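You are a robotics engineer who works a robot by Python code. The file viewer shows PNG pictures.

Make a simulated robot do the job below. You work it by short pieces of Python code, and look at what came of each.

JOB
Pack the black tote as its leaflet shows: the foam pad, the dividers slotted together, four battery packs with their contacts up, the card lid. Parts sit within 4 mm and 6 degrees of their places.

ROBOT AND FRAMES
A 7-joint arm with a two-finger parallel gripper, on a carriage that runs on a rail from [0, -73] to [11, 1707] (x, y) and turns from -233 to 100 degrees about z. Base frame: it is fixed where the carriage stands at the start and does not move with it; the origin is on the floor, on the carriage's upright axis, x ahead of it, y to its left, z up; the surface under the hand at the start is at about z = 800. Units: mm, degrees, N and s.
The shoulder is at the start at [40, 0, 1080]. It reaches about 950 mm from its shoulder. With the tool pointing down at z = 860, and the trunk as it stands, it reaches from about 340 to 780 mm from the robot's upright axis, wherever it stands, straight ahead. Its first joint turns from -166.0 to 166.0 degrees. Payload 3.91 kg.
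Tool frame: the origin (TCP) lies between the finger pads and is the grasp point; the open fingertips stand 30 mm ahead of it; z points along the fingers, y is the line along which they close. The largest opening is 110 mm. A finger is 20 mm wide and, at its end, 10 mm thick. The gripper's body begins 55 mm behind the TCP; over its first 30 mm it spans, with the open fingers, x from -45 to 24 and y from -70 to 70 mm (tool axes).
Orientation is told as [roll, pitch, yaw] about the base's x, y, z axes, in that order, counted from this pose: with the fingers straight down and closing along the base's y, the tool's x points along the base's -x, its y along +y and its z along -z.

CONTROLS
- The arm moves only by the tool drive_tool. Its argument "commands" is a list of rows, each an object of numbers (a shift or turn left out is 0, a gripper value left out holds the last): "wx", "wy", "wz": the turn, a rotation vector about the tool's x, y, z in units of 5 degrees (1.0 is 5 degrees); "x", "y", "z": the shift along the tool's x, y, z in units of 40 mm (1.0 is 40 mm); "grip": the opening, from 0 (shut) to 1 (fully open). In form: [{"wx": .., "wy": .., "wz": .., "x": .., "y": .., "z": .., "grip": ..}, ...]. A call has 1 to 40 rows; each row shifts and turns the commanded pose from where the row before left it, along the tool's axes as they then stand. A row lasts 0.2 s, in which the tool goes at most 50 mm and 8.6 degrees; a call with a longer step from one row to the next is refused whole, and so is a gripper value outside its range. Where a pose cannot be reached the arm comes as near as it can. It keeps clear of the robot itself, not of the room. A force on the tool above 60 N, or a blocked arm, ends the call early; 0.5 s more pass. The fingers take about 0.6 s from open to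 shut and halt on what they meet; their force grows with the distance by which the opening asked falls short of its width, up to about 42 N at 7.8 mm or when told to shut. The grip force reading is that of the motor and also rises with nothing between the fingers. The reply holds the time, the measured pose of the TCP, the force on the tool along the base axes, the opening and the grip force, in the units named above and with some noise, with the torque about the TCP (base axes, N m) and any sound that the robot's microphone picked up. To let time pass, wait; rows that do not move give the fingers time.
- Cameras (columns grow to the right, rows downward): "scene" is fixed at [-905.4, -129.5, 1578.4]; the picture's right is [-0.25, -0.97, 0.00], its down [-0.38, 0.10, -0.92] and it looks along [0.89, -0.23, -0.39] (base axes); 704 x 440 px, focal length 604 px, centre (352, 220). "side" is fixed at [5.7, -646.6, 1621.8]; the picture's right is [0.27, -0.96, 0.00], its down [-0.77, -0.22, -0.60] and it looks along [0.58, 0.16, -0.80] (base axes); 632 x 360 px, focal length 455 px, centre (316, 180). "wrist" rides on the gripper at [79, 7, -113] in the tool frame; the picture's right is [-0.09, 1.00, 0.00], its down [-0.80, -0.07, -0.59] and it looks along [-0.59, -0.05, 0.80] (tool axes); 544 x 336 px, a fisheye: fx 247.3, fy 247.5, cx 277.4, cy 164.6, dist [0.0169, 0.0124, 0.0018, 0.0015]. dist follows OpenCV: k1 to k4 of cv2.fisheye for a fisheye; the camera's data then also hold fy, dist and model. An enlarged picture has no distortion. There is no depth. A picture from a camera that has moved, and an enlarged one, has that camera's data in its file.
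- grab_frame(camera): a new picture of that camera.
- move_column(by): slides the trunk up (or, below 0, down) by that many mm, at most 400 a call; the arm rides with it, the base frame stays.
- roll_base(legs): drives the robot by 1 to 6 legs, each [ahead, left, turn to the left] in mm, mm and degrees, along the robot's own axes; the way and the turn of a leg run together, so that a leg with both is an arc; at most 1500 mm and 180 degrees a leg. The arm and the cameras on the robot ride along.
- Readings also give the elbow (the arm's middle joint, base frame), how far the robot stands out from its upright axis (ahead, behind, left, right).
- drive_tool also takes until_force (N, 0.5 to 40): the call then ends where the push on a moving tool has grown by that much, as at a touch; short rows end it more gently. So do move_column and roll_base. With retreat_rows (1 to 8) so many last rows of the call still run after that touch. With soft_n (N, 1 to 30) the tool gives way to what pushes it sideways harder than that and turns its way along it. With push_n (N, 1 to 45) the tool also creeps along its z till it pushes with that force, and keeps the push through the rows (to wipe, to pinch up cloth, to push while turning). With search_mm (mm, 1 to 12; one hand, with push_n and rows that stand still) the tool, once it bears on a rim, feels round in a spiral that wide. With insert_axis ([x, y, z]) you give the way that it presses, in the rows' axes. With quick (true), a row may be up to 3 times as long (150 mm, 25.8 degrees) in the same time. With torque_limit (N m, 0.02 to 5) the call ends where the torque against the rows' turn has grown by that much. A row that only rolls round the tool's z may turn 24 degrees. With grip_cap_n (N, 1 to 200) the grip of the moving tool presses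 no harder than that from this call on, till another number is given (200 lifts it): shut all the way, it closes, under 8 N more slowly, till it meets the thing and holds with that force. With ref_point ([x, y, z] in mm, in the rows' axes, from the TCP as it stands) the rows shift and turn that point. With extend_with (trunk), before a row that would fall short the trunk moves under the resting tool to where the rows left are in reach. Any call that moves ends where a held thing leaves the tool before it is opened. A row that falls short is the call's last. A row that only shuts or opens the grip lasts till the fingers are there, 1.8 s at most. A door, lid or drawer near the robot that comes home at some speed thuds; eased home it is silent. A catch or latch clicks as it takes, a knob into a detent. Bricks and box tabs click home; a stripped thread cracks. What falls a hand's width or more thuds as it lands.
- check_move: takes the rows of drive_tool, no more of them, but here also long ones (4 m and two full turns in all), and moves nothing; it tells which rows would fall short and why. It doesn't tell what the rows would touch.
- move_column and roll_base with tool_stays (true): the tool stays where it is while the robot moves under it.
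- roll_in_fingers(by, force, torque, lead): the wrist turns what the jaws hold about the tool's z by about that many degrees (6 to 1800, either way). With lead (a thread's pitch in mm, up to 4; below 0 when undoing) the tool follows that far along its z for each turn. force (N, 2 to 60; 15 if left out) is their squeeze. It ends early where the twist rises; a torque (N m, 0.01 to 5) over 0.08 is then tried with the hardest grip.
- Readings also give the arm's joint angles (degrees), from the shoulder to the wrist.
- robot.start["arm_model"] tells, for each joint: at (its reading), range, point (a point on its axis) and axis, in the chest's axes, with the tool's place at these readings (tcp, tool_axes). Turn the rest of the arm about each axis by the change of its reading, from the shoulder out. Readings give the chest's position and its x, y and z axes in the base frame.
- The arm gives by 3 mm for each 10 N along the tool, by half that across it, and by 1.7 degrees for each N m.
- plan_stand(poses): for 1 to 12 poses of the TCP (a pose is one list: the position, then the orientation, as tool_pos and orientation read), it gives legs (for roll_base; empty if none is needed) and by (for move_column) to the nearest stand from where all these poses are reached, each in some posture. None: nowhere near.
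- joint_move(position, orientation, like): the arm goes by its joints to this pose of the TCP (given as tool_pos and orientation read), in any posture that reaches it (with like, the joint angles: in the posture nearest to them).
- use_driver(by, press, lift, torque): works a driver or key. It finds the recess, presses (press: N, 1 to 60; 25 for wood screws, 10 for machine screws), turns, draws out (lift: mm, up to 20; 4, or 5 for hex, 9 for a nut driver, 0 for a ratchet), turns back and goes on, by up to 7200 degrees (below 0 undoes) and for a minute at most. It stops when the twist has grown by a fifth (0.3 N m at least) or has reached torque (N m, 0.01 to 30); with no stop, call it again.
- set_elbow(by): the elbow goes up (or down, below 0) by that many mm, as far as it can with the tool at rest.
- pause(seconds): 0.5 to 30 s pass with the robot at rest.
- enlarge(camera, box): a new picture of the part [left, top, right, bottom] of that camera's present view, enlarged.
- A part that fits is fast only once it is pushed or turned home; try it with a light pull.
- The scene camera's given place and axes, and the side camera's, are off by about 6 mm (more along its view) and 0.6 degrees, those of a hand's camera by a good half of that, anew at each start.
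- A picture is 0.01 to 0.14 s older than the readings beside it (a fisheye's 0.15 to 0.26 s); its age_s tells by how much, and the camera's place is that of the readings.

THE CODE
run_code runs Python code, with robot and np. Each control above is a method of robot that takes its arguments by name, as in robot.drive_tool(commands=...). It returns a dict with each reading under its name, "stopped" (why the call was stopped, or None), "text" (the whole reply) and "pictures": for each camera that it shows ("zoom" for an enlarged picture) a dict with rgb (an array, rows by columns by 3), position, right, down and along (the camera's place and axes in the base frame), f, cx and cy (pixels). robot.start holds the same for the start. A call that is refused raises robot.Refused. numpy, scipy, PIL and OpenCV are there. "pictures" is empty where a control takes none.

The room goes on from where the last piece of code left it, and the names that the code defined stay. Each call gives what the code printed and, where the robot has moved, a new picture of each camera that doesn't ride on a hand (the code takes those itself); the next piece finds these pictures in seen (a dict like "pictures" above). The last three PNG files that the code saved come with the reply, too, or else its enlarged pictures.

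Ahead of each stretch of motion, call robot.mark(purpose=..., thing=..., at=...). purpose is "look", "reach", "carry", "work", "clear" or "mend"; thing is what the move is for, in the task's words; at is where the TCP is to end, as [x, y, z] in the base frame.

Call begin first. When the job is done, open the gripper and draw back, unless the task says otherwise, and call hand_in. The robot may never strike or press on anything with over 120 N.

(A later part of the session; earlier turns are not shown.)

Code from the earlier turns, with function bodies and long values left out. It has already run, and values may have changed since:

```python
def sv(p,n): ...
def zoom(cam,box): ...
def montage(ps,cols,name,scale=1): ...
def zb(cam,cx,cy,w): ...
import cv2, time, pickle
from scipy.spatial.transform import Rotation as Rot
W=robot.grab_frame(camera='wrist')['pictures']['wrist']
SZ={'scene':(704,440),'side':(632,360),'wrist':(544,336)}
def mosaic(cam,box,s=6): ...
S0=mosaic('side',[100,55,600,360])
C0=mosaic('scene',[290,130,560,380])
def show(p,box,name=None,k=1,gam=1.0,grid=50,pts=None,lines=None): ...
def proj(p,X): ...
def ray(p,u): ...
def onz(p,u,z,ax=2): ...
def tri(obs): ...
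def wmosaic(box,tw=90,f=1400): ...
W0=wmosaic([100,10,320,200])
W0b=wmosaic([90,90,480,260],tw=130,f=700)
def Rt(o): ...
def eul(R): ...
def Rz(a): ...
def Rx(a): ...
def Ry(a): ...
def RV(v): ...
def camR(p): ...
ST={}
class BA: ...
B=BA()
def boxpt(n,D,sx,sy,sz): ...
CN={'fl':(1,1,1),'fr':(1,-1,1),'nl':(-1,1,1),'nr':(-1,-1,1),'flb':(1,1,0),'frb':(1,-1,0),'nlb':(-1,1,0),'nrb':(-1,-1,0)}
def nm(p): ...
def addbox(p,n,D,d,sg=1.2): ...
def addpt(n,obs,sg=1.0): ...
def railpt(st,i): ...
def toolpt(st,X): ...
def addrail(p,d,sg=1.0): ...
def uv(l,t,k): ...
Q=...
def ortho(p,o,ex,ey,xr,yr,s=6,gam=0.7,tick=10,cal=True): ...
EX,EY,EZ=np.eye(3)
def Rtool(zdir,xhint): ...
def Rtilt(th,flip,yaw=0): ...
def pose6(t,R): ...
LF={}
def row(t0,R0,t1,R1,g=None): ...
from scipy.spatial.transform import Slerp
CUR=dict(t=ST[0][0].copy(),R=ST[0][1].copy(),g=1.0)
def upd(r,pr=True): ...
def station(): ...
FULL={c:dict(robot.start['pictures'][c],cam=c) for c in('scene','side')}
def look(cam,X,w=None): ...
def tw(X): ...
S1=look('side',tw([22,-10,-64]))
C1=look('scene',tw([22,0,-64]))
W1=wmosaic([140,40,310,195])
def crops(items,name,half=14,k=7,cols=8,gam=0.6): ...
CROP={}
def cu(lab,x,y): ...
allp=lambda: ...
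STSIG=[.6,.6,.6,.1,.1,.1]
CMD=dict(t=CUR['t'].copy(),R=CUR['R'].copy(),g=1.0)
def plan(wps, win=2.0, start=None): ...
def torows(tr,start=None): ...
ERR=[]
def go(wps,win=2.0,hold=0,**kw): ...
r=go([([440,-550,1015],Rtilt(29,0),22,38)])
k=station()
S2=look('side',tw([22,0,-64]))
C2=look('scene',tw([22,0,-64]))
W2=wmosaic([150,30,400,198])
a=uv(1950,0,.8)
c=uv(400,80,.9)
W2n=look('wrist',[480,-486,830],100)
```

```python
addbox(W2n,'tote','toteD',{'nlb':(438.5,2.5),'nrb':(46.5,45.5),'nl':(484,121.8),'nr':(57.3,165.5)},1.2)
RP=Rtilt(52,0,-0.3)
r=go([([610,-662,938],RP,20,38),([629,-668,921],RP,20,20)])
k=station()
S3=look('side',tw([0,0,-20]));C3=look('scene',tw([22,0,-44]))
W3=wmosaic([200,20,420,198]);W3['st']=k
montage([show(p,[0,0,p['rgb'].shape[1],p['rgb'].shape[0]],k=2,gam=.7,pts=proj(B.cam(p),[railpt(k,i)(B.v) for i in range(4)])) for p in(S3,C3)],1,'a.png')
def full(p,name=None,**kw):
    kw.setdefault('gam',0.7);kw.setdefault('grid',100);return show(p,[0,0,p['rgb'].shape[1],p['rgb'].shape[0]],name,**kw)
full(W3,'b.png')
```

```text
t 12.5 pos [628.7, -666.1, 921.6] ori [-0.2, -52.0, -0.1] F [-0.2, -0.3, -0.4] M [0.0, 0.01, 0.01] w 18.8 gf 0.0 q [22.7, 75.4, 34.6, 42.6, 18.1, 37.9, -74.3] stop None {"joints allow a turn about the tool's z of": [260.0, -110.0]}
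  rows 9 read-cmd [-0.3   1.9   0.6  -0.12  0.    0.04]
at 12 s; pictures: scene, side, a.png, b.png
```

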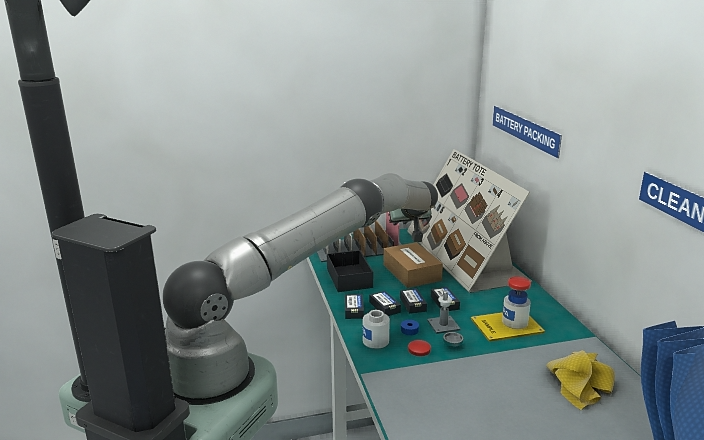

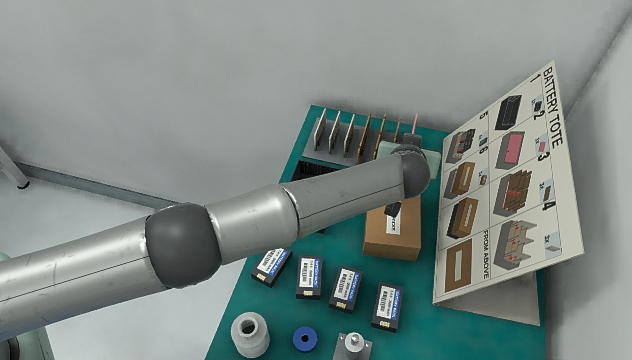

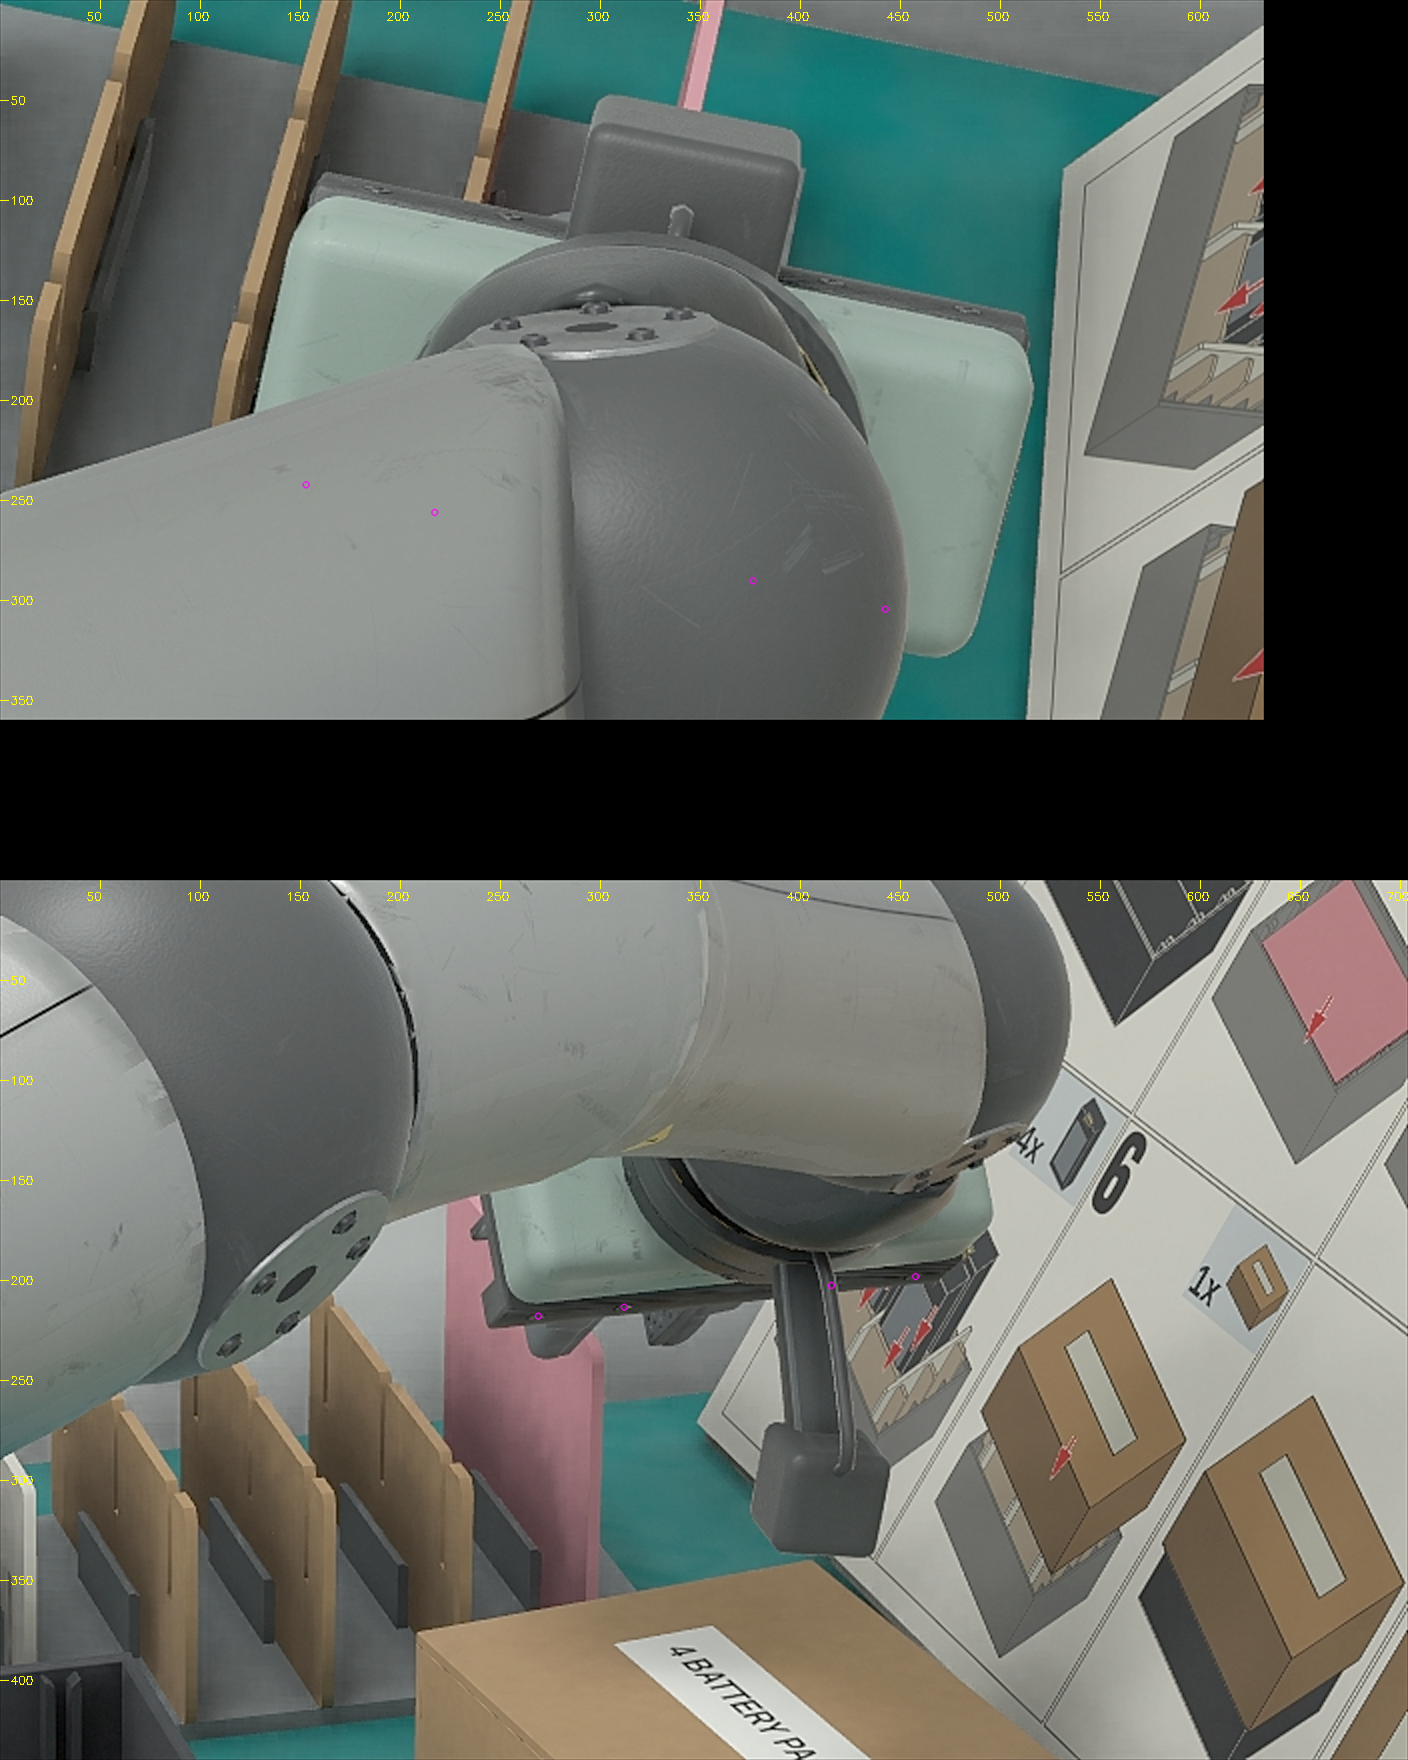

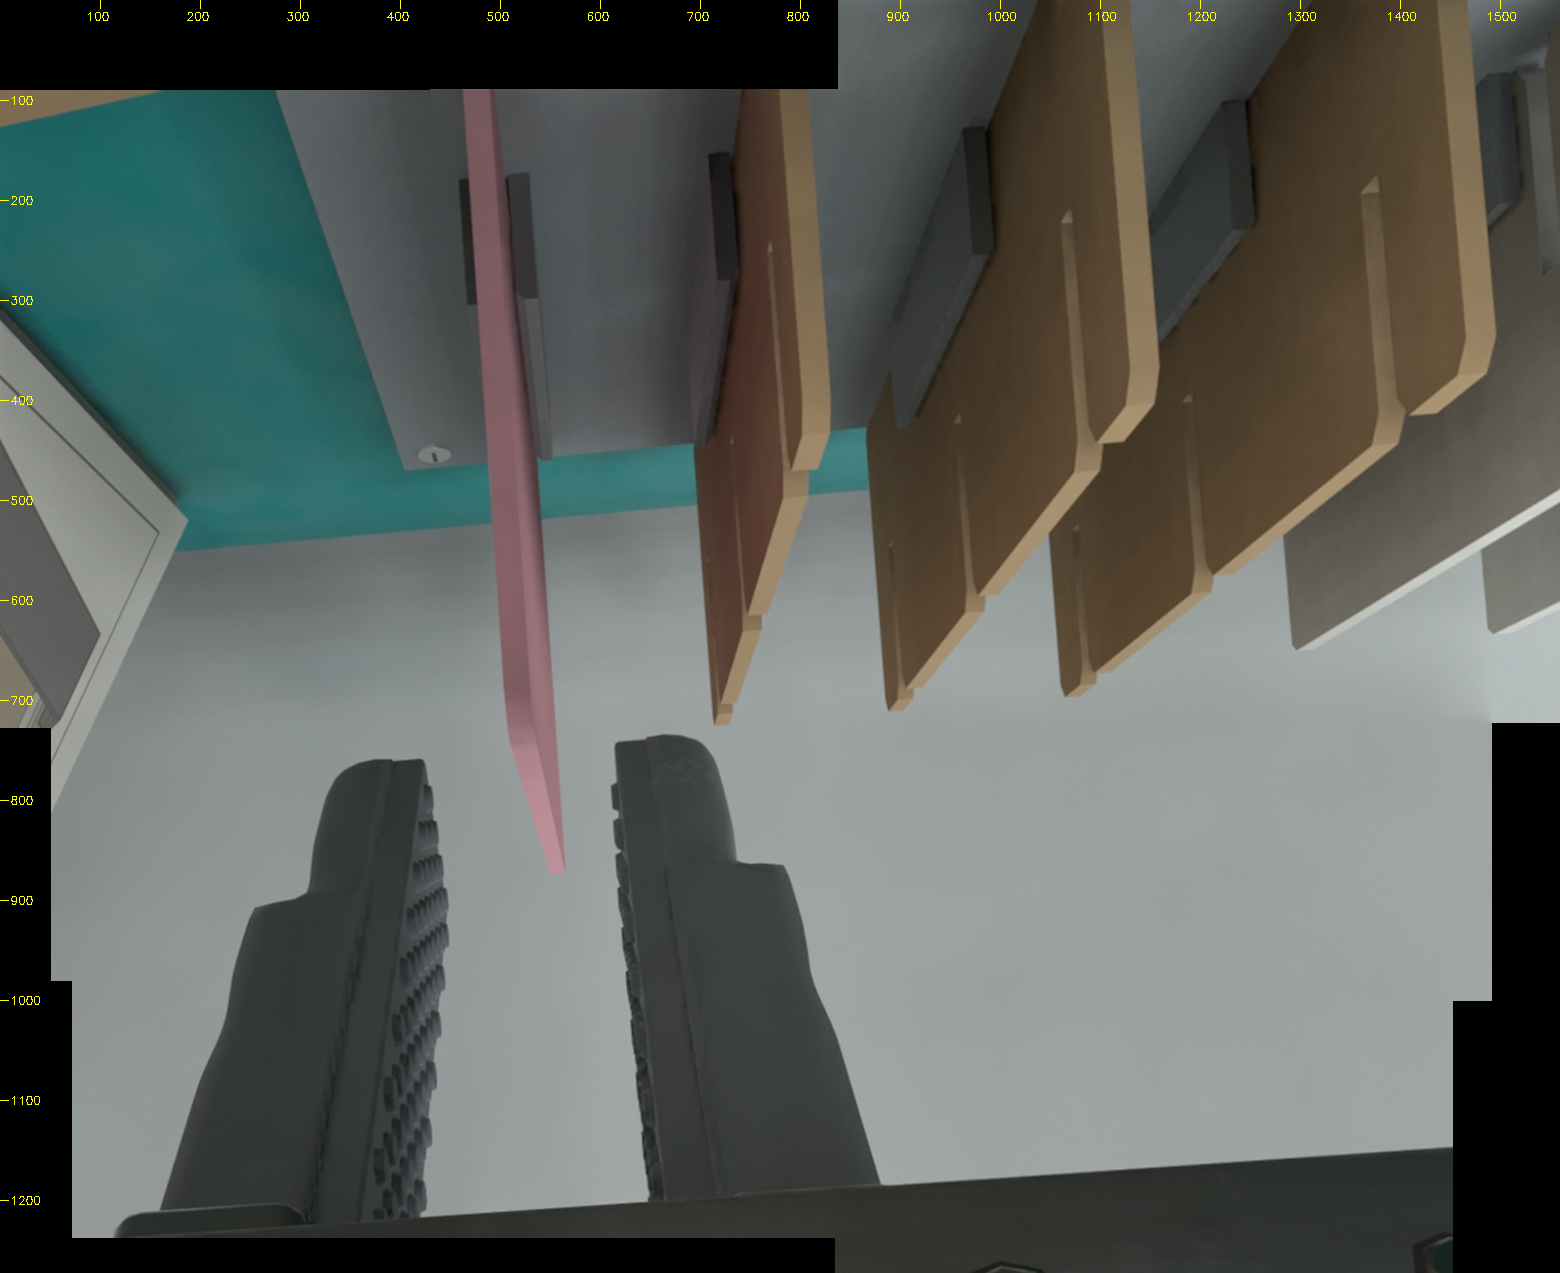

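```python
def addrailb(p,d,sg=1.5):
    for i,u in d.items(): B.obs[(nm(p),'railb',i)]=(p,toolpt(p['st'],lambda v,i=i:[-v['rail'][0],[-v['rail'][2],-v['rail'][1],v['rail'][1],v['rail'][2]][i],v['rail'][3]]),np.array(u,float),sg)
addrailb(S3,{3:(189,95),2:(256,107.5),1:(416,140.5),0:(484,155.5)})
b=uv(1580,320,3)
for n,u in {'L1f':(1074,697),'L2f':(897,711),'L3f':(723,725),'L1a':(1103,672),'L2a':(915,688),'L3a':(728,703),'L1b':(1223,575),'L2b':(988,596),'L1c':(1423,415),'L2c':(1111,442),'w3f':(1302,650),'w2f':(1498,633)}.items():
    addpt(n,[(S0,Q[n][0]),(C0,Q[n][1]),(W3,u)],1.2)
addpt('L3c',[(S0,b(496,841)),(C3,(229,291.5)),(W3,(805,470))],1.2)
addpt('L3b',[(S0,b(574,532)),(C3,(199.5,252)),(W3,(757,615))],1.2)
addpt('scr5',[(S0,b(999,572)),(W3,(434,456))],1.2)
addpt('lfbl',[(W3,(188,520))],2)
def addfing(p,uL,uR,sg=2):
    st=p['st'];n='fg%s'%nm(p);B.par(n,[10,10],[1,100])
    B.obs[(nm(p),'fL')]=(p,toolpt(st,lambda v:[v[n][0],-v[n][1],30]),np.array(uL,float),sg)
    B.obs[(nm(p),'fR')]=(p,toolpt(st,lambda v:[v[n][0],v[n][1],30]),np.array(uR,float),sg)
addfing(W3,(424,759),(614,742));addfing(W2,(758,645),(977,626))
B.solve();B.rep('scene','side','wrist','st0','st1','st2','st3','zt','tote','toteD','lid','lidD','packD','L1f','L1nb','L1a','L1b','L1c','L2f','L2a','L2b','L2c','L3f','L3a','L3b','L3c','rail',*[n for n in B.v if n.startswith('fg')])
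w=B.cam(W3);s_=B.cam(S0);c0=B.cam(C0);c3=B.cam(C3)
print('pad far top',tri([(w,(557,873)),(s_,b(968,83))]),'near corner',tri([(w,(520,735)),(s_,b(816,792)),(c0,Q['padn'][1])]))
for u in[(477,100),(497,400),(516,690)]: print(onz(w,u,662,0))
montage([ortho(C0,[0,-666.3,0],EX,EZ,(645,800),(905,795),s=5),ortho(C3,[0,-666.3,0],EX,EZ,(645,800),(905,795),s=5),ortho(W3,[0,B.v['L1b'][1]-1.5+720*0.005,0],EX-0.005*EY,EZ,(645,800),(885,795),s=5),ortho(C0,[0,B.v['L1b'][1]+1.5+720*.005,0],EX-0.005*EY,EZ,(645,800),(885,795),s=5)],2,'a.png')
```

```text
cost 73.62380387279845 n 655
  big ('scene0_1', 'tote', 'fr') [ 2.59 -0.28]
  big f1 [ 5.97 -3.64]
  big f2 [-1.01 -8.35]
  big f5 [-3.77  6.97]
  big f6 [6.19 4.06]
  big ('wrist2_8', 'fL') [-7.1   0.43]
  big ('wrist2_8', 'fR') [-6.83  0.23]
scene [ 1.74 -5.55  6.29  0.48 -0.47  0.18  0.01] +- [1.81 1.72 4.87 0.06 0.07 0.06 0.26]
side [ 1.75  4.41  0.69  0.06 -0.03  0.05  0.17] +- [1.19 1.27 2.19 0.09 0.08 0.07 0.23]
wrist [ 0.51  1.27  5.33 -0.22 -0.16  0.19  0.17] +- [0.15 0.44 0.64 0.1  0.07 0.06 0.16]
st0 [ 0.37 -0.88 -0.21  0.15 -0.11  0.04] +- [0.52 0.49 0.4  0.06 0.07 0.08]
st1 [ 0.07  0.47 -0.8  -0.06 -0.   -0.08] +- [0.51 0.49 0.41 0.06 0.07 0.07]
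st2 [-0.4   0.34  0.26  0.05  0.13  0.12] +- [0.44 0.39 0.38 0.06 0.07 0.07]
st3 [ 0.26 -0.62  0.71 -0.06  0.01  0.  ] +- [0.54 0.54 0.51 0.08 0.09 0.08]
zt [800.12] +- [0.87]
tote [ 538.96 -486.46   -0.29] +- [0.81 0.49 0.11]
toteD [140.53  96.68  47.64] +- [0.48 0.28 0.3 ]
lid [ 525.28 -663.45    8.17] +- [0.8  0.54 0.11]
lidD [149.32 105.6   52.67] +- [0.46 0.33 0.32]
packD [79.92 44.89 22.16] +- [0.21 0.15 0.2 ]
L1f [ 783.99 -562.73  863.14] +- [1.3  0.69 0.88]
L1nb [ 652.96 -562.11  805.7 ] +- [1.44 0.6  1.28]
L1a [ 767.51 -562.54  862.82] +- [1.28 0.69 0.87]
L1b [ 715.11 -562.47  862.94] +- [1.13 0.65 0.83]
L1c [ 662.68 -562.31  863.16] +- [0.95 0.58 0.8 ]
L2f [ 784.13 -597.73  862.96] +- [1.35 0.67 0.89]
L2a [ 767.47 -597.57  862.85] +- [1.33 0.67 0.88]
L2b [ 715.05 -597.45  863.  ] +- [1.2  0.62 0.84]
L2c [ 662.78 -597.05  862.89] +- [1.07 0.59 0.83]
L3f [ 784.18 -632.62  862.82] +- [1.43 0.68 0.9 ]
L3a [ 767.78 -632.81  862.6 ] +- [1.39 0.67 0.89]
L3b [ 714.55 -632.59  862.98] +- [1.3  0.61 0.86]
L3c [ 662.38 -632.12  862.97] +- [1.2  0.57 0.86]
rail [ 23.81  25.12  45.77 -64.92] +- [0.25 0.1  0.15 0.64]
fgwrist3_11 [ 9.31 10.15] +- [0.35 0.16]
fgwrist2_8 [ 9.45 11.75] +- [0.35 0.34]
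pad far top (array([ 776.57, -667.89,  891.36]), [0.19739004396755971, 0.1973900439674896]) near corner (array([ 655.01, -666.61,  892.35]), [0.6751756953904178, 0.6776257230720117, 1.0085093970649022])
[ 662.   -667.27  815.33]
[ 662.   -667.37  851.37]
[ 662.   -667.51  885.85]
at 12 s; pictures: a.png
```

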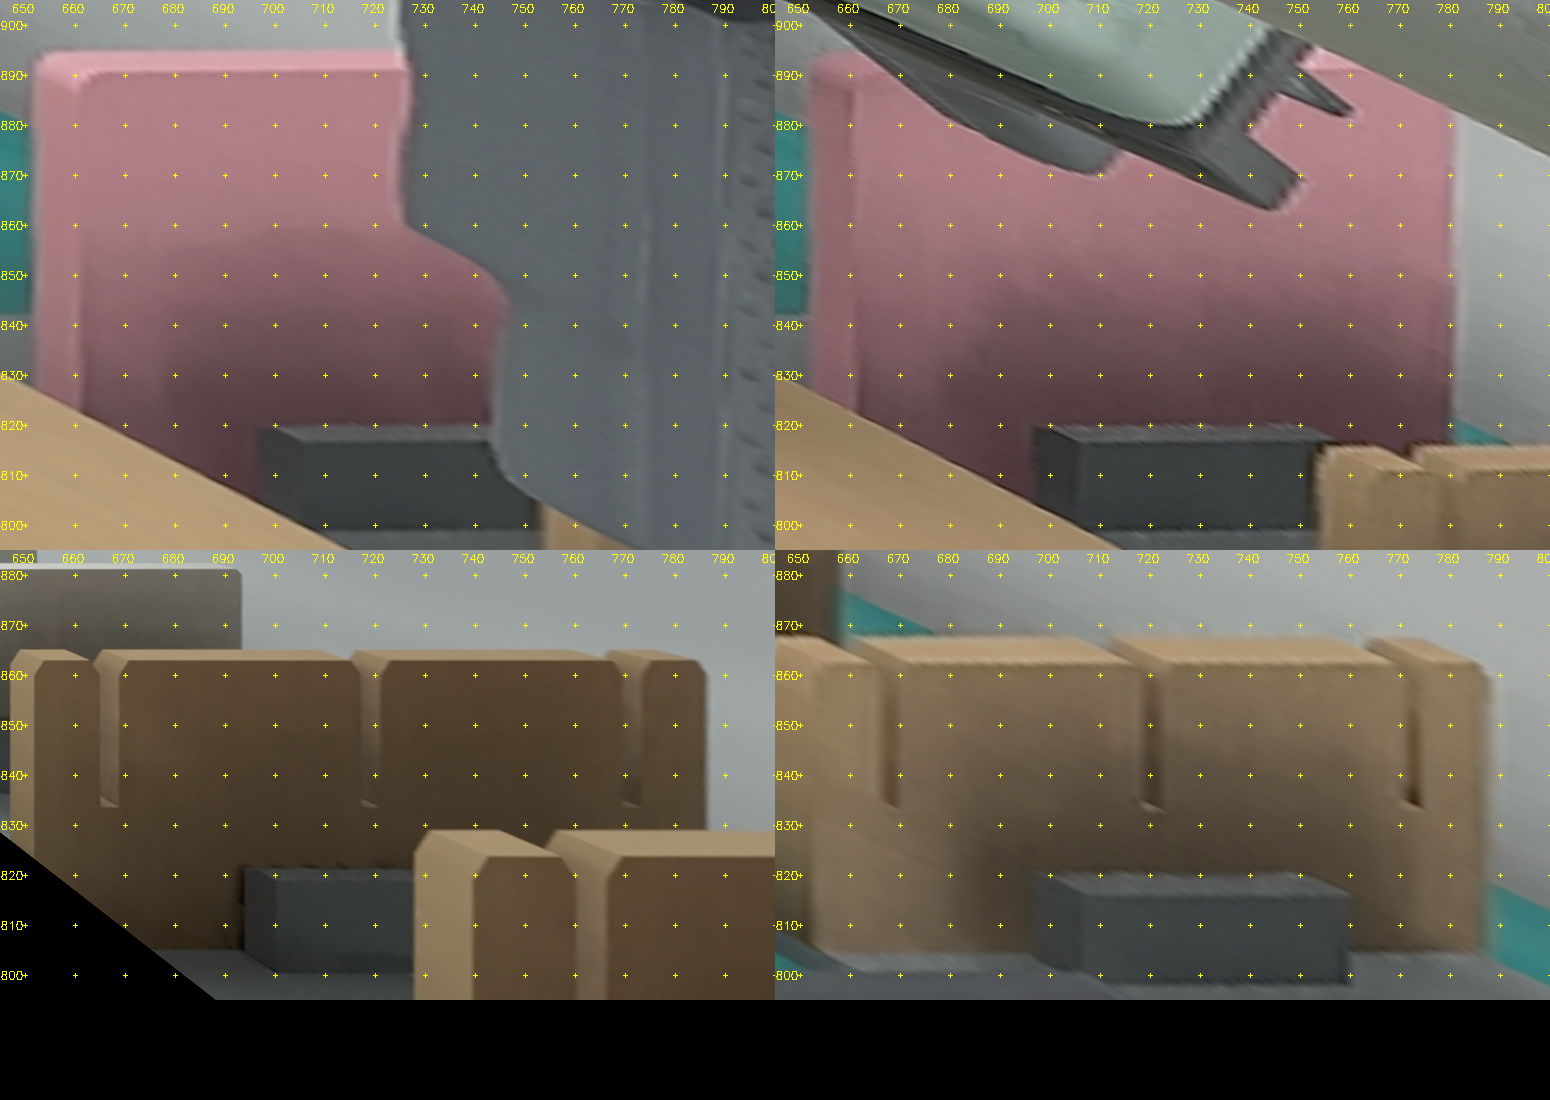

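```python
for k,p in enumerate([W0,W1,W2,W3]):
    t,R=ST[k];print(k,R.T@(p['position']-t),Rot.from_matrix(R.T@camR(p)).as_rotvec(degrees=True))
print(robot.start['pictures'].keys())
for (t,R),p in [((np.array([440,-550,1015]),Rtilt(29,0)),W2),((np.array([629,-668,921]),RP),W3)]:
    print(R.T@(p['position']-t),Rot.from_matrix(R.T@camR(p)).as_rotvec(degrees=True),p['position']-R@[79,7,-113]-t)
```

```text
0 [  78.39    7.04 -113.6 ] [-27.58 -30.16  91.5 ]
1 [  78.2     7.78 -113.5 ] [-27.65 -30.25  91.4 ]
2 [  77.53    8.03 -111.92] [-27.56 -30.09  91.61]
3 [  77.58    7.27 -111.51] [-27.65 -30.16  91.48]
dict_keys(['scene', 'wrist', 'side'])
[  76.83    9.1  -112.22] [-27.66 -29.96  91.47] [2.28 2.1  0.37]
[  77.32    9.09 -112.12] [-27.64 -30.16  91.35] [1.74 2.08 0.78]
at 12 s; pictures: none, as the robot has not moved
```

```python
M0t=np.array([79,7,-113.]);M0R=RV([-27.61,-30.165,91.5])
def campose(p):
    R=camR(p)@M0R.T;return p['position']-R@M0t,R
for k,p in enumerate([W0,W1,W2,W3]): ST[k]=campose(p)
B.par('m0',np.zeros(6),[.3,.3,.3,.04,.04,.04])
def tool(s,st,v=None):
    v=v or s.v;t,R=ST[st];d=v.get('st%s'%st,np.zeros(6));m=v['m0'];R=RV(d[3:])@R;return t+d[:3]+R@m[:3],R@RV(m[3:])
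BA.tool=tool
STSIG=[.3,.3,.3,.06,.06,.06]
for k in(1,2,3): B.pr['st%d'%k]=(np.zeros(6),np.array(STSIG))
for k in('f1','f2','f5','f6'): B.obs.pop(k)
addfing(W0b,(430,187),(945,141))
B.solve();B.rep('scene','side','wrist','m0','st0','st1','st2','st3','zt','tote','toteD','lid','lidD','packD','L1a','L1b','L1c','L2a','L2b','L2c','L3a','L3b','L3c','rail',*[n for n in B.v if n.startswith('fg')])
w=B.cam(W3);s_=B.cam(S0);c0=B.cam(C0);c3=B.cam(C3)
print('pad far top',tri([(w,(557,873)),(s_,b(968,83))]))
for u in[(477,100),(497,400),(516,690)]: print(onz(w,u,661,0))
print(ST[3][0],eul(ST[3][1]),CMD['t'])
```

```text
cost 65.25794084880683 n 659
  big ('scene0_1', 'tote', 'fr') [ 2.83 -0.49]
  big f3 [ 1.93 -2.87]
scene [ 1.66 -6.84  5.21  0.43 -0.52  0.15  0.01] +- [1.35 1.7  4.61 0.06 0.05 0.06 0.26]
side [ 3.24  1.98  1.17 -0.03 -0.17  0.04  0.12] +- [1.14 1.23 1.9  0.09 0.08 0.06 0.22]
wrist [ 0.54  2.09  6.18 -0.11  0.    0.24  0.04] +- [0.33 0.52 0.63 0.09 0.06 0.06 0.16]
m0 [-0.11  0.02  0.04 -0.01 -0.   -0.01] +- [0.29 0.3  0.29 0.04 0.04 0.04]
st0 [ 0.7  -0.49  0.11  0.02 -0.12  0.03] +- [0.32 0.29 0.3  0.05 0.05 0.07]
st1 [ 0.09  0.18 -0.34 -0.08 -0.05 -0.04] +- [0.28 0.27 0.27 0.05 0.05 0.05]
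st2 [-0.25  0.06  0.18  0.1   0.11  0.13] +- [0.26 0.22 0.23 0.05 0.05 0.06]
st3 [ 0.12 -0.2   0.09 -0.03 -0.01 -0.02] +- [0.29 0.28 0.27 0.06 0.06 0.05]
zt [799.73] +- [0.81]
tote [ 539.88 -485.43   -0.23] +- [0.78 0.46 0.1 ]
toteD [140.53  96.88  47.8 ] +- [0.44 0.26 0.29]
lid [ 526.28 -662.58    8.23] +- [0.77 0.46 0.1 ]
lidD [149.27 105.68  52.76] +- [0.41 0.3  0.31]
packD [79.97 44.96 22.24] +- [0.19 0.13 0.2 ]
L1a [ 768.08 -561.19  862.65] +- [1.14 0.58 0.75]
L1b [ 715.74 -561.2   862.81] +- [1.01 0.56 0.72]
L1c [ 663.26 -561.17  863.1 ] +- [0.84 0.51 0.68]
L2a [ 768.17 -596.27  862.61] +- [1.2  0.54 0.75]
L2b [ 715.83 -596.25  862.79] +- [1.09 0.51 0.72]
L2c [ 663.62 -595.92  862.69] +- [0.99 0.5  0.71]
L3a [ 768.58 -631.58  862.29] +- [1.26 0.52 0.76]
L3b [ 715.43 -631.47  862.7 ] +- [1.2  0.48 0.74]
L3c [ 663.37 -631.09  862.68] +- [1.12 0.46 0.75]
rail [ 23.28  25.19  45.91 -64.  ] +- [0.22 0.09 0.14 0.63]
fgwrist3_11 [ 9.46 10.25] +- [0.34 0.16]
fgwrist2_8 [ 9.48 11.81] +- [0.34 0.16]
fgwrist0_3 [ 9.53 55.55] +- [0.42 0.42]
pad far top (array([ 777.39, -666.72,  891.07]), [0.2359857322453206, 0.23598573224504432])
[ 661.   -666.21  816.23]
[ 661.   -666.37  851.98]
[ 661.   -666.56  886.18]
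[ 630.76 -665.76  921.86] [ -0.22 -52.02  -0.06] [ 629. -668.  921.]
at 12 s; pictures: none, as the robot has not moved
```

```python
CMD.update(t=ST[3][0].copy(),R=ST[3][1].copy())
def sync():
    p=robot.grab_frame(camera='wrist')['pictures']['wrist'];CUR['t'],CUR['R']=campose(p);CUR['w']=p
def go(wps,win=2.0,hold=0,grip_end=None,**kw):
    tr=plan(wps,win) if wps else [];last=tr[-1] if tr else (CMD['t'],CMD['R'],CMD['g']);tr+= [last]*hold
    if grip_end is not None: tr+=[(last[0],last[1],grip_end/110)]
    rows=torows(tr)
    rows=[{k:(0.0 if abs(v)<1e-7 else v) for k,v in r.items()} for r in rows]
    assert len(rows)<=40,len(rows)
    r=upd(robot.drive_tool(commands=rows,**kw));sync()
    CMD.update(t=tr[-1][0],R=tr[-1][1],g=tr[-1][2])
    e=np.r_[CUR['t']-CMD['t'],Rot.from_matrix(CUR['R']@CMD['R'].T).as_rotvec(degrees=True)];print('  rows',len(rows),'at',CUR['t'],'cam-cmd',e)
    if r['stopped']: print(r['text']);CMD.update(t=CUR['t'].copy(),R=CUR['R'].copy())
    else: ERR.append(e)
    return r
RP=Rtilt(52,0,-0.15)
r=go([([656.5,-666.5,897.5],RP,20,14)],hold=1,grip_end=0,grip_cap_n=25)
k=station();GP=(CUR['t'].copy(),CUR['R'].copy())
W4=look('wrist',tw([10,0,30]),130);C4=look('scene',[690,-666,870])
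montage([W4,C4],2,'a.png')
```

```text
t 15.0 pos [654.8, -666.3, 897.8] ori [-0.1, -52.0, -0.2] F [-1.1, 0.1, 0.2] M [0.02, 0.02, 0.01] w 1.9 gf 25.4 q [17.3, 82.3, 33.0, 29.7, 17.2, 42.0, -72.1] stop None {'mean force': [0.1, 0.15, 0.03], "joints allow a turn about the tool's z of": [250.0, -110.0]}
  rows 7 at [ 654.87 -666.16  898.32] cam-cmd [-1.63  0.34  0.82 -0.17 -0.09 -0.07]
at 15 s; pictures: scene, side, a.png
```

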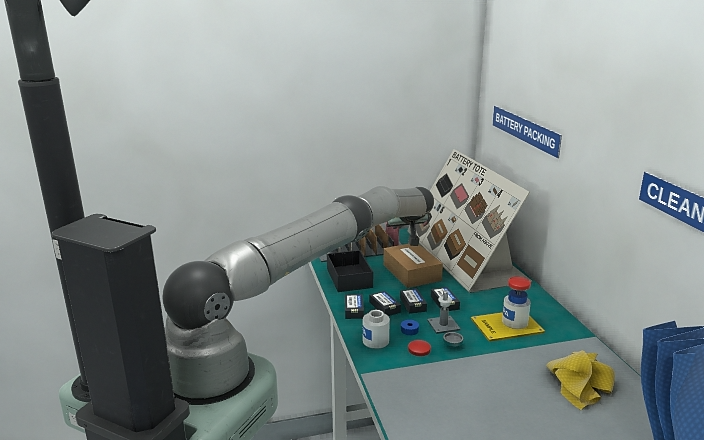

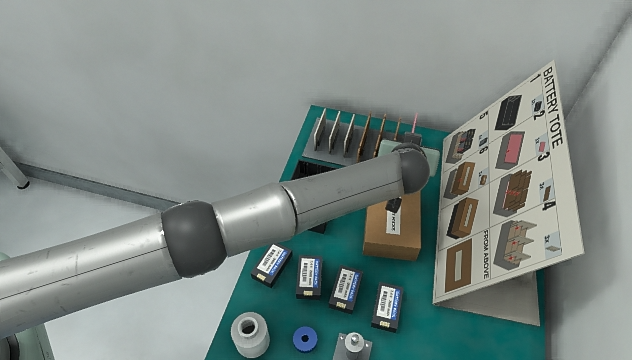

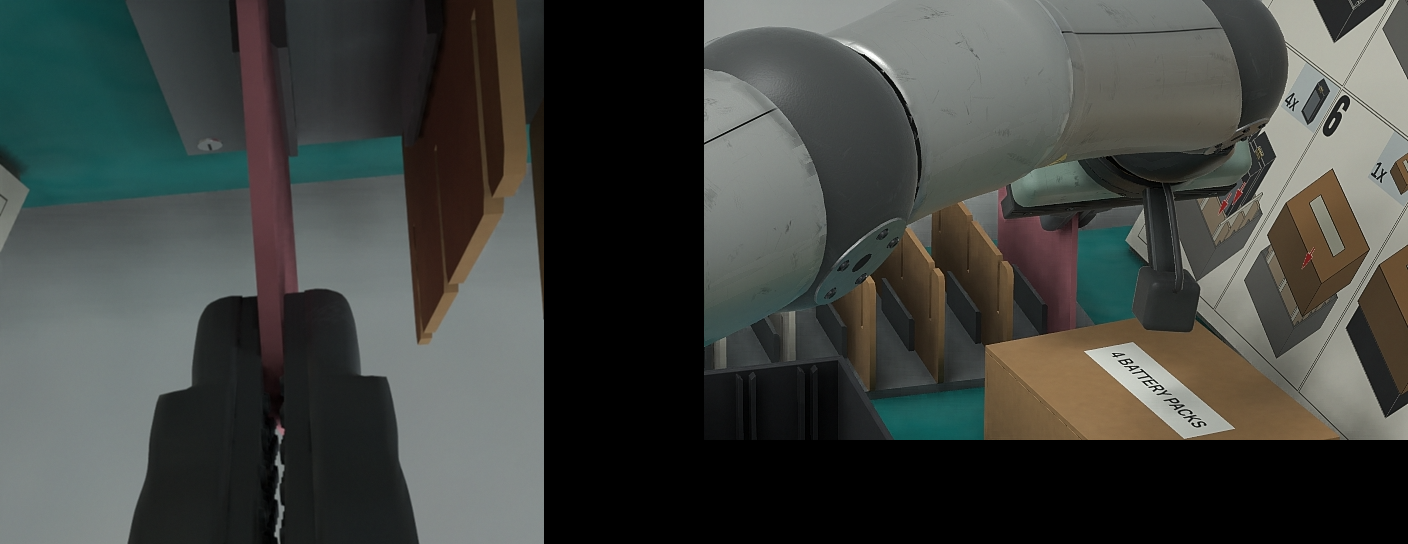

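```python
S4=look('side',tw([0,0,-20]));W4b=look('wrist',[740,-650,850],100)
rb=lambda k,i:toolpt(k,lambda v:[-v['rail'][0],[-v['rail'][2],-v['rail'][1],v['rail'][1],v['rail'][2]][i],v['rail'][3]])(B.v)
crops([('S3 %d'%i,S3,rb(3,i)) for i in range(4)]+[('S4 %d'%i,S4,rb(4,i)) for i in range(4)]+[('W3'+n,W3,B.v[n]) for n in('L3f','L3a','L3b','scr5')]+[('W4'+n,W4b,B.v[n]) for n in('L3f','L3a','L3b','scr5')],'a.png',cols=4,half=16,k=8)
```

```text
at 15 s; pictures: a.png
```

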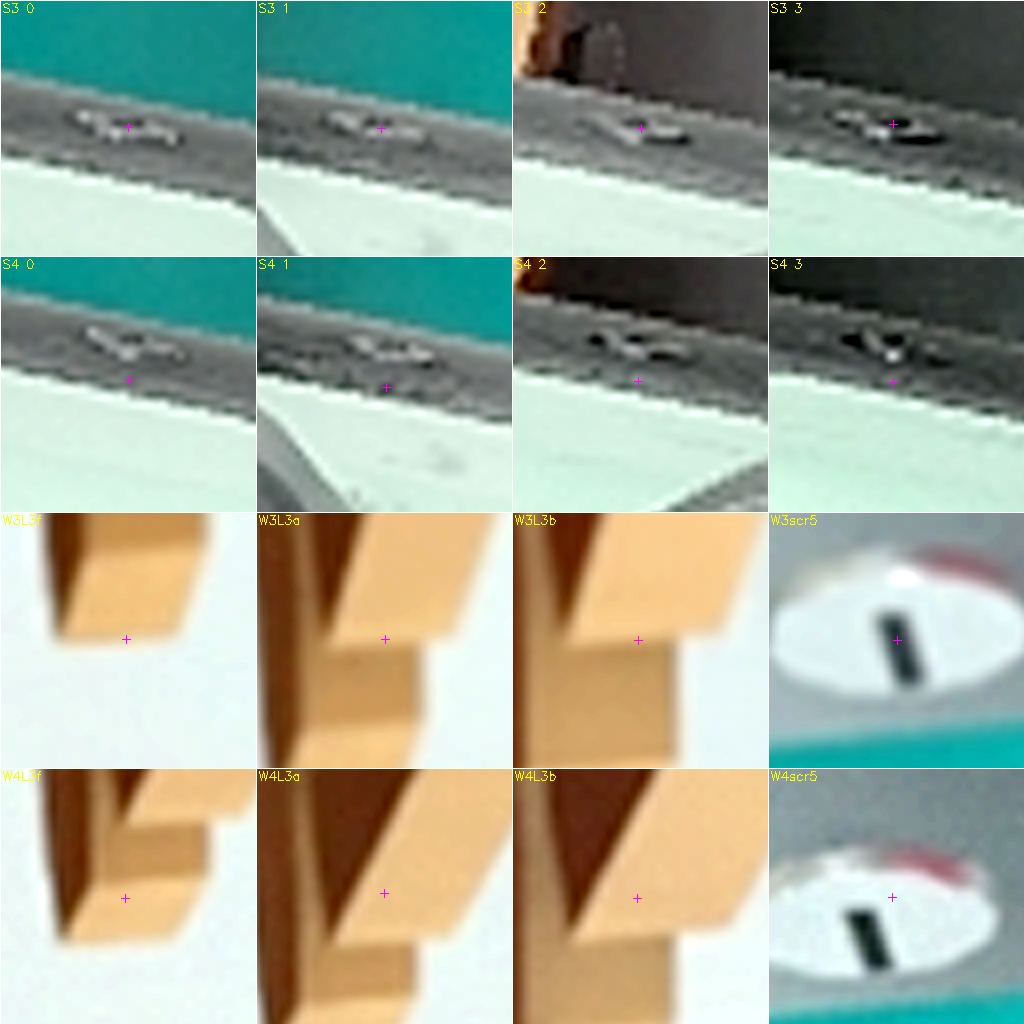

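```python
RP0=Rtilt(52,0,-0.3);GR=ST[3][1]@RP0.T;Gt=ST[3][0]-GR@np.array([629,-668,921.])
ST[1]=(GR@np.array([211.9,-421.2,1095.0])+Gt,GR@Rt([.2,.2,.8]))
ST[2]=(GR@np.array([440,-550,1015.])+Gt,GR@Rtilt(29,0))
ST[4]=(CMD['t'].copy(),CMD['R'].copy())
def setpose(p):
    t,R=ST[p['st']];C=R@M0R;p.update(position=t+R@M0t,right=C[:,0],down=C[:,1],along=C[:,2]);return p
for p in(W1,W2,W2n,W3,W4,W4b): setpose(p)
STSIG=[.35,.35,.35,.07,.07,.07]
for k in(2,3,4): B.pr['st%d'%k]=(np.zeros(6),np.array(STSIG))
B.pr['st1']=(np.zeros(6),np.array([1,1,1,.15,.15,.15]));B.pr['st0']=(np.zeros(6),np.array([1.5,1.5,1,.15,.15,.2]))
def station(sig=None):
    k=max(ST)+1;ST[k]=(CMD['t'].copy(),CMD['R'].copy());B.par('st%d'%k,np.zeros(6),sig or STSIG);CUR['st']=k;return k
def look(cam,X,w=None):
    if cam=='wrist':
        p=setpose(dict(W,cam='wrist',st=CUR['st']));u=proj(B.cam(p),X)[0];w=w or 90
        u=np.clip(u,[w/2,w/2],[544-w/2,336-w/2])
        z=zoom('wrist',[u[0]-w/2,u[1]-w/2,u[0]+w/2,u[1]+w/2]);z['st']=CUR['st'];setpose(z)
    else:
        u=proj(B.cam(FULL[cam]),X)[0];z=zb(cam,u[0],u[1],w or SZ[cam][0]/6)
    z['cam']=cam;z['st']=CUR.get('st');KEEP.append(z);return z
KEEP=[]
def wm(box,**kw):
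    p=wmosaic(box,**kw);p['st']=CUR['st'];KEEP.append(p);return setpose(p)
def tw(X): return CMD['t']+CMD['R']@np.array(X,float)
addrailb(S4,{0:cu('S4 0',133,345),1:cu('S4 1',390,351),2:cu('S4 2',641,347),3:cu('S4 3',897,349)})
for n,u in {'L3f':(118,940),'L3a':(392,941),'L3b':(651,936),'scr5':(864,932)}.items(): addpt(n,[(W4b,cu('W4'+n,*u))],1.2)
B.solve();B.rep('scene','side','wrist','m0','st0','st1','st2','st3','st4','zt','tote','toteD','lid','lidD','packD','L1a','L1b','L1c','L2a','L2b','L2c','L3a','L3b','L3c','rail')
w=B.cam(W3);s_=B.cam(S0);print('pad far top',tri([(w,(557,873)),(s_,b(968,83))]),onz(s_,b(816,792),891.3),onz(s_,b(713,1212),807.5))
```

```text
cost 69.69564900794995 n 681
  big ('side0_0', 'tote', 'nl') [-0.12  2.55]
  big ('scene0_1', 'tote', 'fr') [ 2.68 -0.37]
  big f3 [ 1.91 -2.86]
scene [-1.37 -5.44  5.61  0.47 -0.4   0.12  0.02] +- [1.86 1.79 4.99 0.06 0.07 0.06 0.26]
side [ 2.38  1.84  0.71 -0.07 -0.1   0.08  0.19] +- [1.19 1.34 2.3  0.09 0.08 0.07 0.23]
wrist [ 0.54  2.17  6.09 -0.04 -0.02  0.26  0.05] +- [0.33 0.52 0.7  0.1  0.07 0.07 0.16]
m0 [-0.03  0.    0.05 -0.01 -0.   -0.01] +- [0.29 0.3  0.29 0.04 0.04 0.04]
st0 [ 0.84 -0.05 -0.42 -0.06 -0.19 -0.05] +- [0.66 0.55 0.47 0.07 0.08 0.08]
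st1 [-0.09 -0.65 -0.53 -0.11 -0.18 -0.12] +- [0.65 0.54 0.47 0.07 0.08 0.08]
st2 [-0.12  0.38 -0.07  0.23  0.13  0.16] +- [0.3  0.29 0.27 0.07 0.07 0.07]
st3 [-0.15 -0.44  0.24 -0.05 -0.08 -0.05] +- [0.3  0.27 0.27 0.06 0.06 0.06]
st4 [ 0.22  0.14 -0.06 -0.03  0.03 -0.02] +- [0.32 0.27 0.27 0.07 0.07 0.06]
zt [799.76] +- [0.81]
tote [ 539.34 -485.79   -0.28] +- [0.78 0.5  0.11]
toteD [140.52  96.83  47.75] +- [0.47 0.28 0.3 ]
lid [ 525.63 -662.87    8.16] +- [0.76 0.45 0.11]
lidD [149.17 105.66  52.83] +- [0.45 0.33 0.32]
packD [79.92 44.93 22.19] +- [0.21 0.14 0.2 ]
L1a [ 767.08 -561.81  862.87] +- [1.13 0.59 0.73]
L1b [ 714.88 -561.78  863.03] +- [1.   0.56 0.69]
L1c [ 662.59 -561.67  863.28] +- [0.83 0.51 0.66]
L2a [ 767.1  -596.82  862.85] +- [1.19 0.54 0.73]
L2b [ 714.85 -596.76  863.04] +- [1.07 0.51 0.7 ]
L2c [ 662.77 -596.4   862.95] +- [0.97 0.5  0.7 ]
L3a [ 767.22 -631.97  862.69] +- [1.19 0.49 0.69]
L3b [ 714.27 -631.84  863.02] +- [1.13 0.46 0.67]
L3c [ 662.38 -631.49  863.  ] +- [1.1  0.45 0.73]
rail [ 23.22  25.21  45.94 -64.04] +- [0.23 0.1  0.15 0.67]
pad far top (array([ 776.41, -667.15,  891.19]), [0.1549278478756169, 0.15492784787579905]) [ 655.42 -666.49  891.3 ] [ 658.21 -666.63  807.5 ]
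at 15 s; pictures: none, as the robot has not moved
```

```python
def boxcloud(lo,hi,d=3):
    ax=[np.linspace(l,h,max(2,int((h-l)/d)+1)) for l,h in zip(lo,hi)];G=np.stack(np.meshgrid(*ax,indexing='ij'),-1).reshape(-1,3)
    return G[(np.isclose(G,lo)|np.isclose(G,hi)).any(1)]
def cyl(r,z0,z1): return np.array([[r*np.cos(a),r*np.sin(a),z] for a in np.linspace(0,6.28,30) for z in np.linspace(z0,z1,12)])
FIX={'rail':boxcloud([-24,-57,-74],[24,57,-55],4),'body':boxcloud([-28,-57,-106],[28,57,-74],4),'motor':boxcloud([-46,-17,-110],[-27,17,-66],4),'wrist':cyl(42,-245,-108),
 'cam':boxcloud([-14,-14,-22],[14,14,7])@M0R.T+M0t}
def hand(w):
    h=w/2;f=np.vstack([boxcloud([-10,h,8],[10,h+10.3,30],2),boxcloud([-11,h,-44],[11,h+16,8],2),boxcloud([-14,h,-56],[14,h+20,-44])])
    return dict(FIX,fp=f,fm=f*[1,-1,1])
ENV={}
def ebox(n,c,half,yaw=0): ENV[n]=(np.array(c,float),np.array(half,float),Rz(yaw))
TO=np.array([539.3,-485.8,0]);TY=-0.25
def tp(x,y,z): return TO+Rz(TY)@np.array([x,y,z],float)
ebox('table',[0,-700,780],[832,298,20])
for n,c,h in[('wl',(0,47.2,824),(70.3,1.25,24)),('wr',(0,-47.2,824),(70.3,1.25,24)),('wn',(-66.5,0,824),(3.8,48.4,24)),('wf',(66.5,0,824),(3.8,48.4,24))]: ebox(n,tp(*c),h,TY)
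ebox('lid',[525.6,-662.9,826.3],[74.7,53,26.4],8.2)
for i in range(1,5): v=B.v['p%d'%i];ebox('p%d'%i,[v[0],v[1],811],[40,22.5,11.1],v[2])
ebox('bottle',[224,-469,830],[28,28,30]);ebox('neck',[224,-469,865],[15,15,9]);ebox('pump',[248.4,-643.6,846],[6,6,48]);ebox('pump2',[248.4,-643.6,840],[15,15,35])
RY={'W1':-456.6,'W2':-491.6,'W3':-526.7,'L1':-561.75,'L2':-596.75,'L3':-631.8}
for n,y in RY.items(): ebox(n,[719.2,y,834],[67 if n[0]=='L' else 45.5,1.5,29],-.2)
ex=LF['br']-LF['bl'];ex/=np.linalg.norm(ex);ey=LF['tl']-LF['bl'];ey-=ex*(ey@ex);ey/=np.linalg.norm(ey)
ENV['leaf']=(np.mean(list(LF.values()),0),np.array([215,152,4]),np.c_[ex,ey,np.cross(ex,ey)])
def sdf(Pt,b):
    q=np.abs((Pt-b[0])@b[2])-b[1];return np.linalg.norm(np.maximum(q,0),axis=1)+np.minimum(q.max(1),0)
def clear(tr,held=None,top=5,skip=()):
    best={}
    for t,R,g in tr:
        H=hand(max(g*110,held[1] if held else 0))
        if held: H['held']=held[0]
        for hn,Pt in H.items():
            Pw=Pt@R.T+t
            for en,b in ENV.items():
                if en in skip: continue
                d=sdf(Pw,b).min();best[(hn,en)]=min(best.get((hn,en),1e9),d)
    return [(k,round(float(v),1)) for k,v in sorted(best.items(),key=lambda kv:kv[1])[:top]]
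def holdrel(o,Ro,T=None):
    t,R=T or (CMD['t'],CMD['R']);return R.T@(np.array(o,float)-t),R.T@Ro
def toolfor(o,Ro,H):
    R=Ro@H[1].T;return np.array(o,float)-R@H[0],R
HP=holdrel([719.2,-666.7,805],Rz(-.2))
padc=boxcloud([-60,-1.5,0],[60,1.5,86.2])@HP[1].T+HP[0]
for ph in(40,43,46,50):
    t,R=toolfor(tp(0,-43.5,805.5),Rz(TY)@Rx(-(90-ph)),HP)
    print(ph,t,eul(R),clear([(t,R,13/110)]))
ph=44;Ro=Rz(TY)@Rx(-(90-ph));tE,RE=toolfor(tp(0,-43.5,805.5),Ro,HP)
tA=tE+[0,8,50]
wps=[(CMD['t']+[-3,0,30],None,None,15),(CMD['t']+[-30,0,80],None,None,30),(tA+[0,0,30],RE,None,35),(tA,RE,None,18)]
tr=plan(wps);print(len(tr),clear(tr,(padc,3),8));print(robot.check_move(commands=torows(tr+[(tE,RE,0)]))['text'])
```

```text
40 [ 476.72 -458.18  864.97] [-62.65 -30.41  44.2 ] [(('fp', 'wn'), -3.6), (('fp', 'wl'), 2.5), (('fm', 'wn'), 12.3), (('cam', 'p1'), 22.3), (('rail', 'p1'), 30.9)]
43 [ 476.71 -461.39  868.6 ] [-60.11 -32.48  42.88] [(('fp', 'wn'), -3.4), (('fp', 'wl'), 7.4), (('fm', 'wn'), 14.7), (('cam', 'p1'), 26.5), (('rail', 'p1'), 33.3)]
46 [ 476.69 -464.78  872.05] [-57.45 -34.5   41.41] [(('fp', 'wn'), -0.5), (('fp', 'wl'), 12.3), (('fm', 'wn'), 16.9), (('cam', 'p1'), 30.6), (('rail', 'p1'), 35.8)]
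50 [ 476.67 -469.58  876.37] [-53.71 -37.11  39.22] [(('fp', 'wn'), 3.5), (('fp', 'wl'), 18.7), (('fm', 'wn'), 19.6), (('cam', 'p1'), 35.8), (('fm', 'wr'), 37.3)]
15 [(('held', 'wn'), 7.0), (('held', 'wf'), 7.0), (('held', 'table'), 8.9), (('held', 'wr'), 12.7), (('held', 'L2'), 16.4), (('held', 'L3'), 16.6), (('held', 'L1'), 17.9), (('fp', 'L3'), 24.7)]
every row is in reach
at 15 s; pictures: scene, side
```

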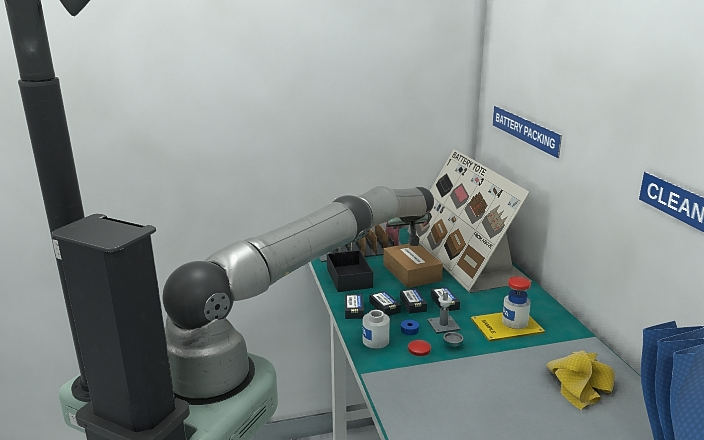

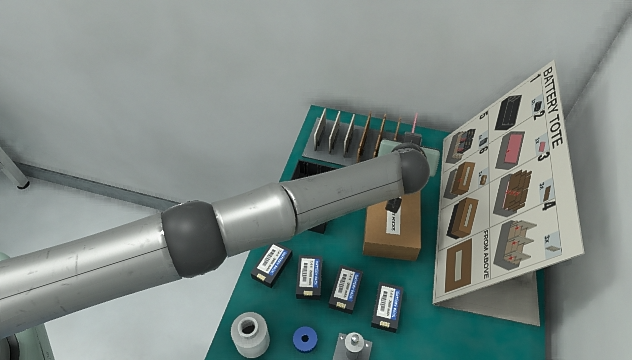

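```python
ph=50;Ro=Rz(TY)@Rx(-(90-ph));tE,RE=toolfor(tp(0,-43.5,805.5),Ro,HP);tA=tE+[0,6,50]
robot.mark(purpose='carry',thing='foam pad',at=[float(v) for v in tE])
r=go([(CMD['t']+[-2,0,28],None,None,14),(CMD['t']+[-30,0,82],None,None,30),(tA+[0,0,30],RE,None,35),(tA,RE,None,18)])
k=station()
S5=look('side',tp(0,-10,870),140);C5=look('scene',tp(0,-10,870));W5=wm([130,20,420,198],tw=130,f=900)
def wire(p,o,Ro,lo,hi):
    c=np.array([[x,y,z] for x in(lo[0],hi[0]) for y in(lo[1],hi[1]) for z in(lo[2],hi[2])])@Ro.T+o;U=proj(B.cam(p),c)
    return [(U[i],U[j]) for i in range(8) for j in range(i) if bin(i^j).count('1')==1]
def heldpose(H,st=None):
    t,R=B.tool(CUR['st'] if st is None else st);return t+R@H[0],R@H[1]
def totewire(p):
    v=B.v;return wire(p,[*v['tote'][:2],v['zt'][0]],Rz(v['tote'][2]),v['toteD']*[-.5,-.5,0],v['toteD']*[.5,.5,1])
pw=lambda p:wire(p,*heldpose(HP),[-60,-1.5,0],[60,1.5,86.2])+totewire(p)
montage([full(p,k=2,lines=pw(p)) for p in(S5,C5)],1,'a.png');full(W5,'b.png',lines=pw(W5))
```

```text
t 18.4 pos [475.8, -466.7, 927.1] ori [-53.6, -37.4, 39.1] F [0.6, 0.1, -0.7] M [0.06, -0.02, -0.03] w 1.9 gf 25.4 q [48.6, 54.9, 53.4, 125.5, 2.5, -38.8, -95.4] stop None {"joints allow a turn about the tool's z of": [350.0, -240.0]}
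  rows 15 at [ 476.23 -463.62  926.96] cam-cmd [-0.44 -0.04  0.59  0.17 -0.2  -0.1 ]
at 18 s; pictures: scene, side, a.png, b.png
```

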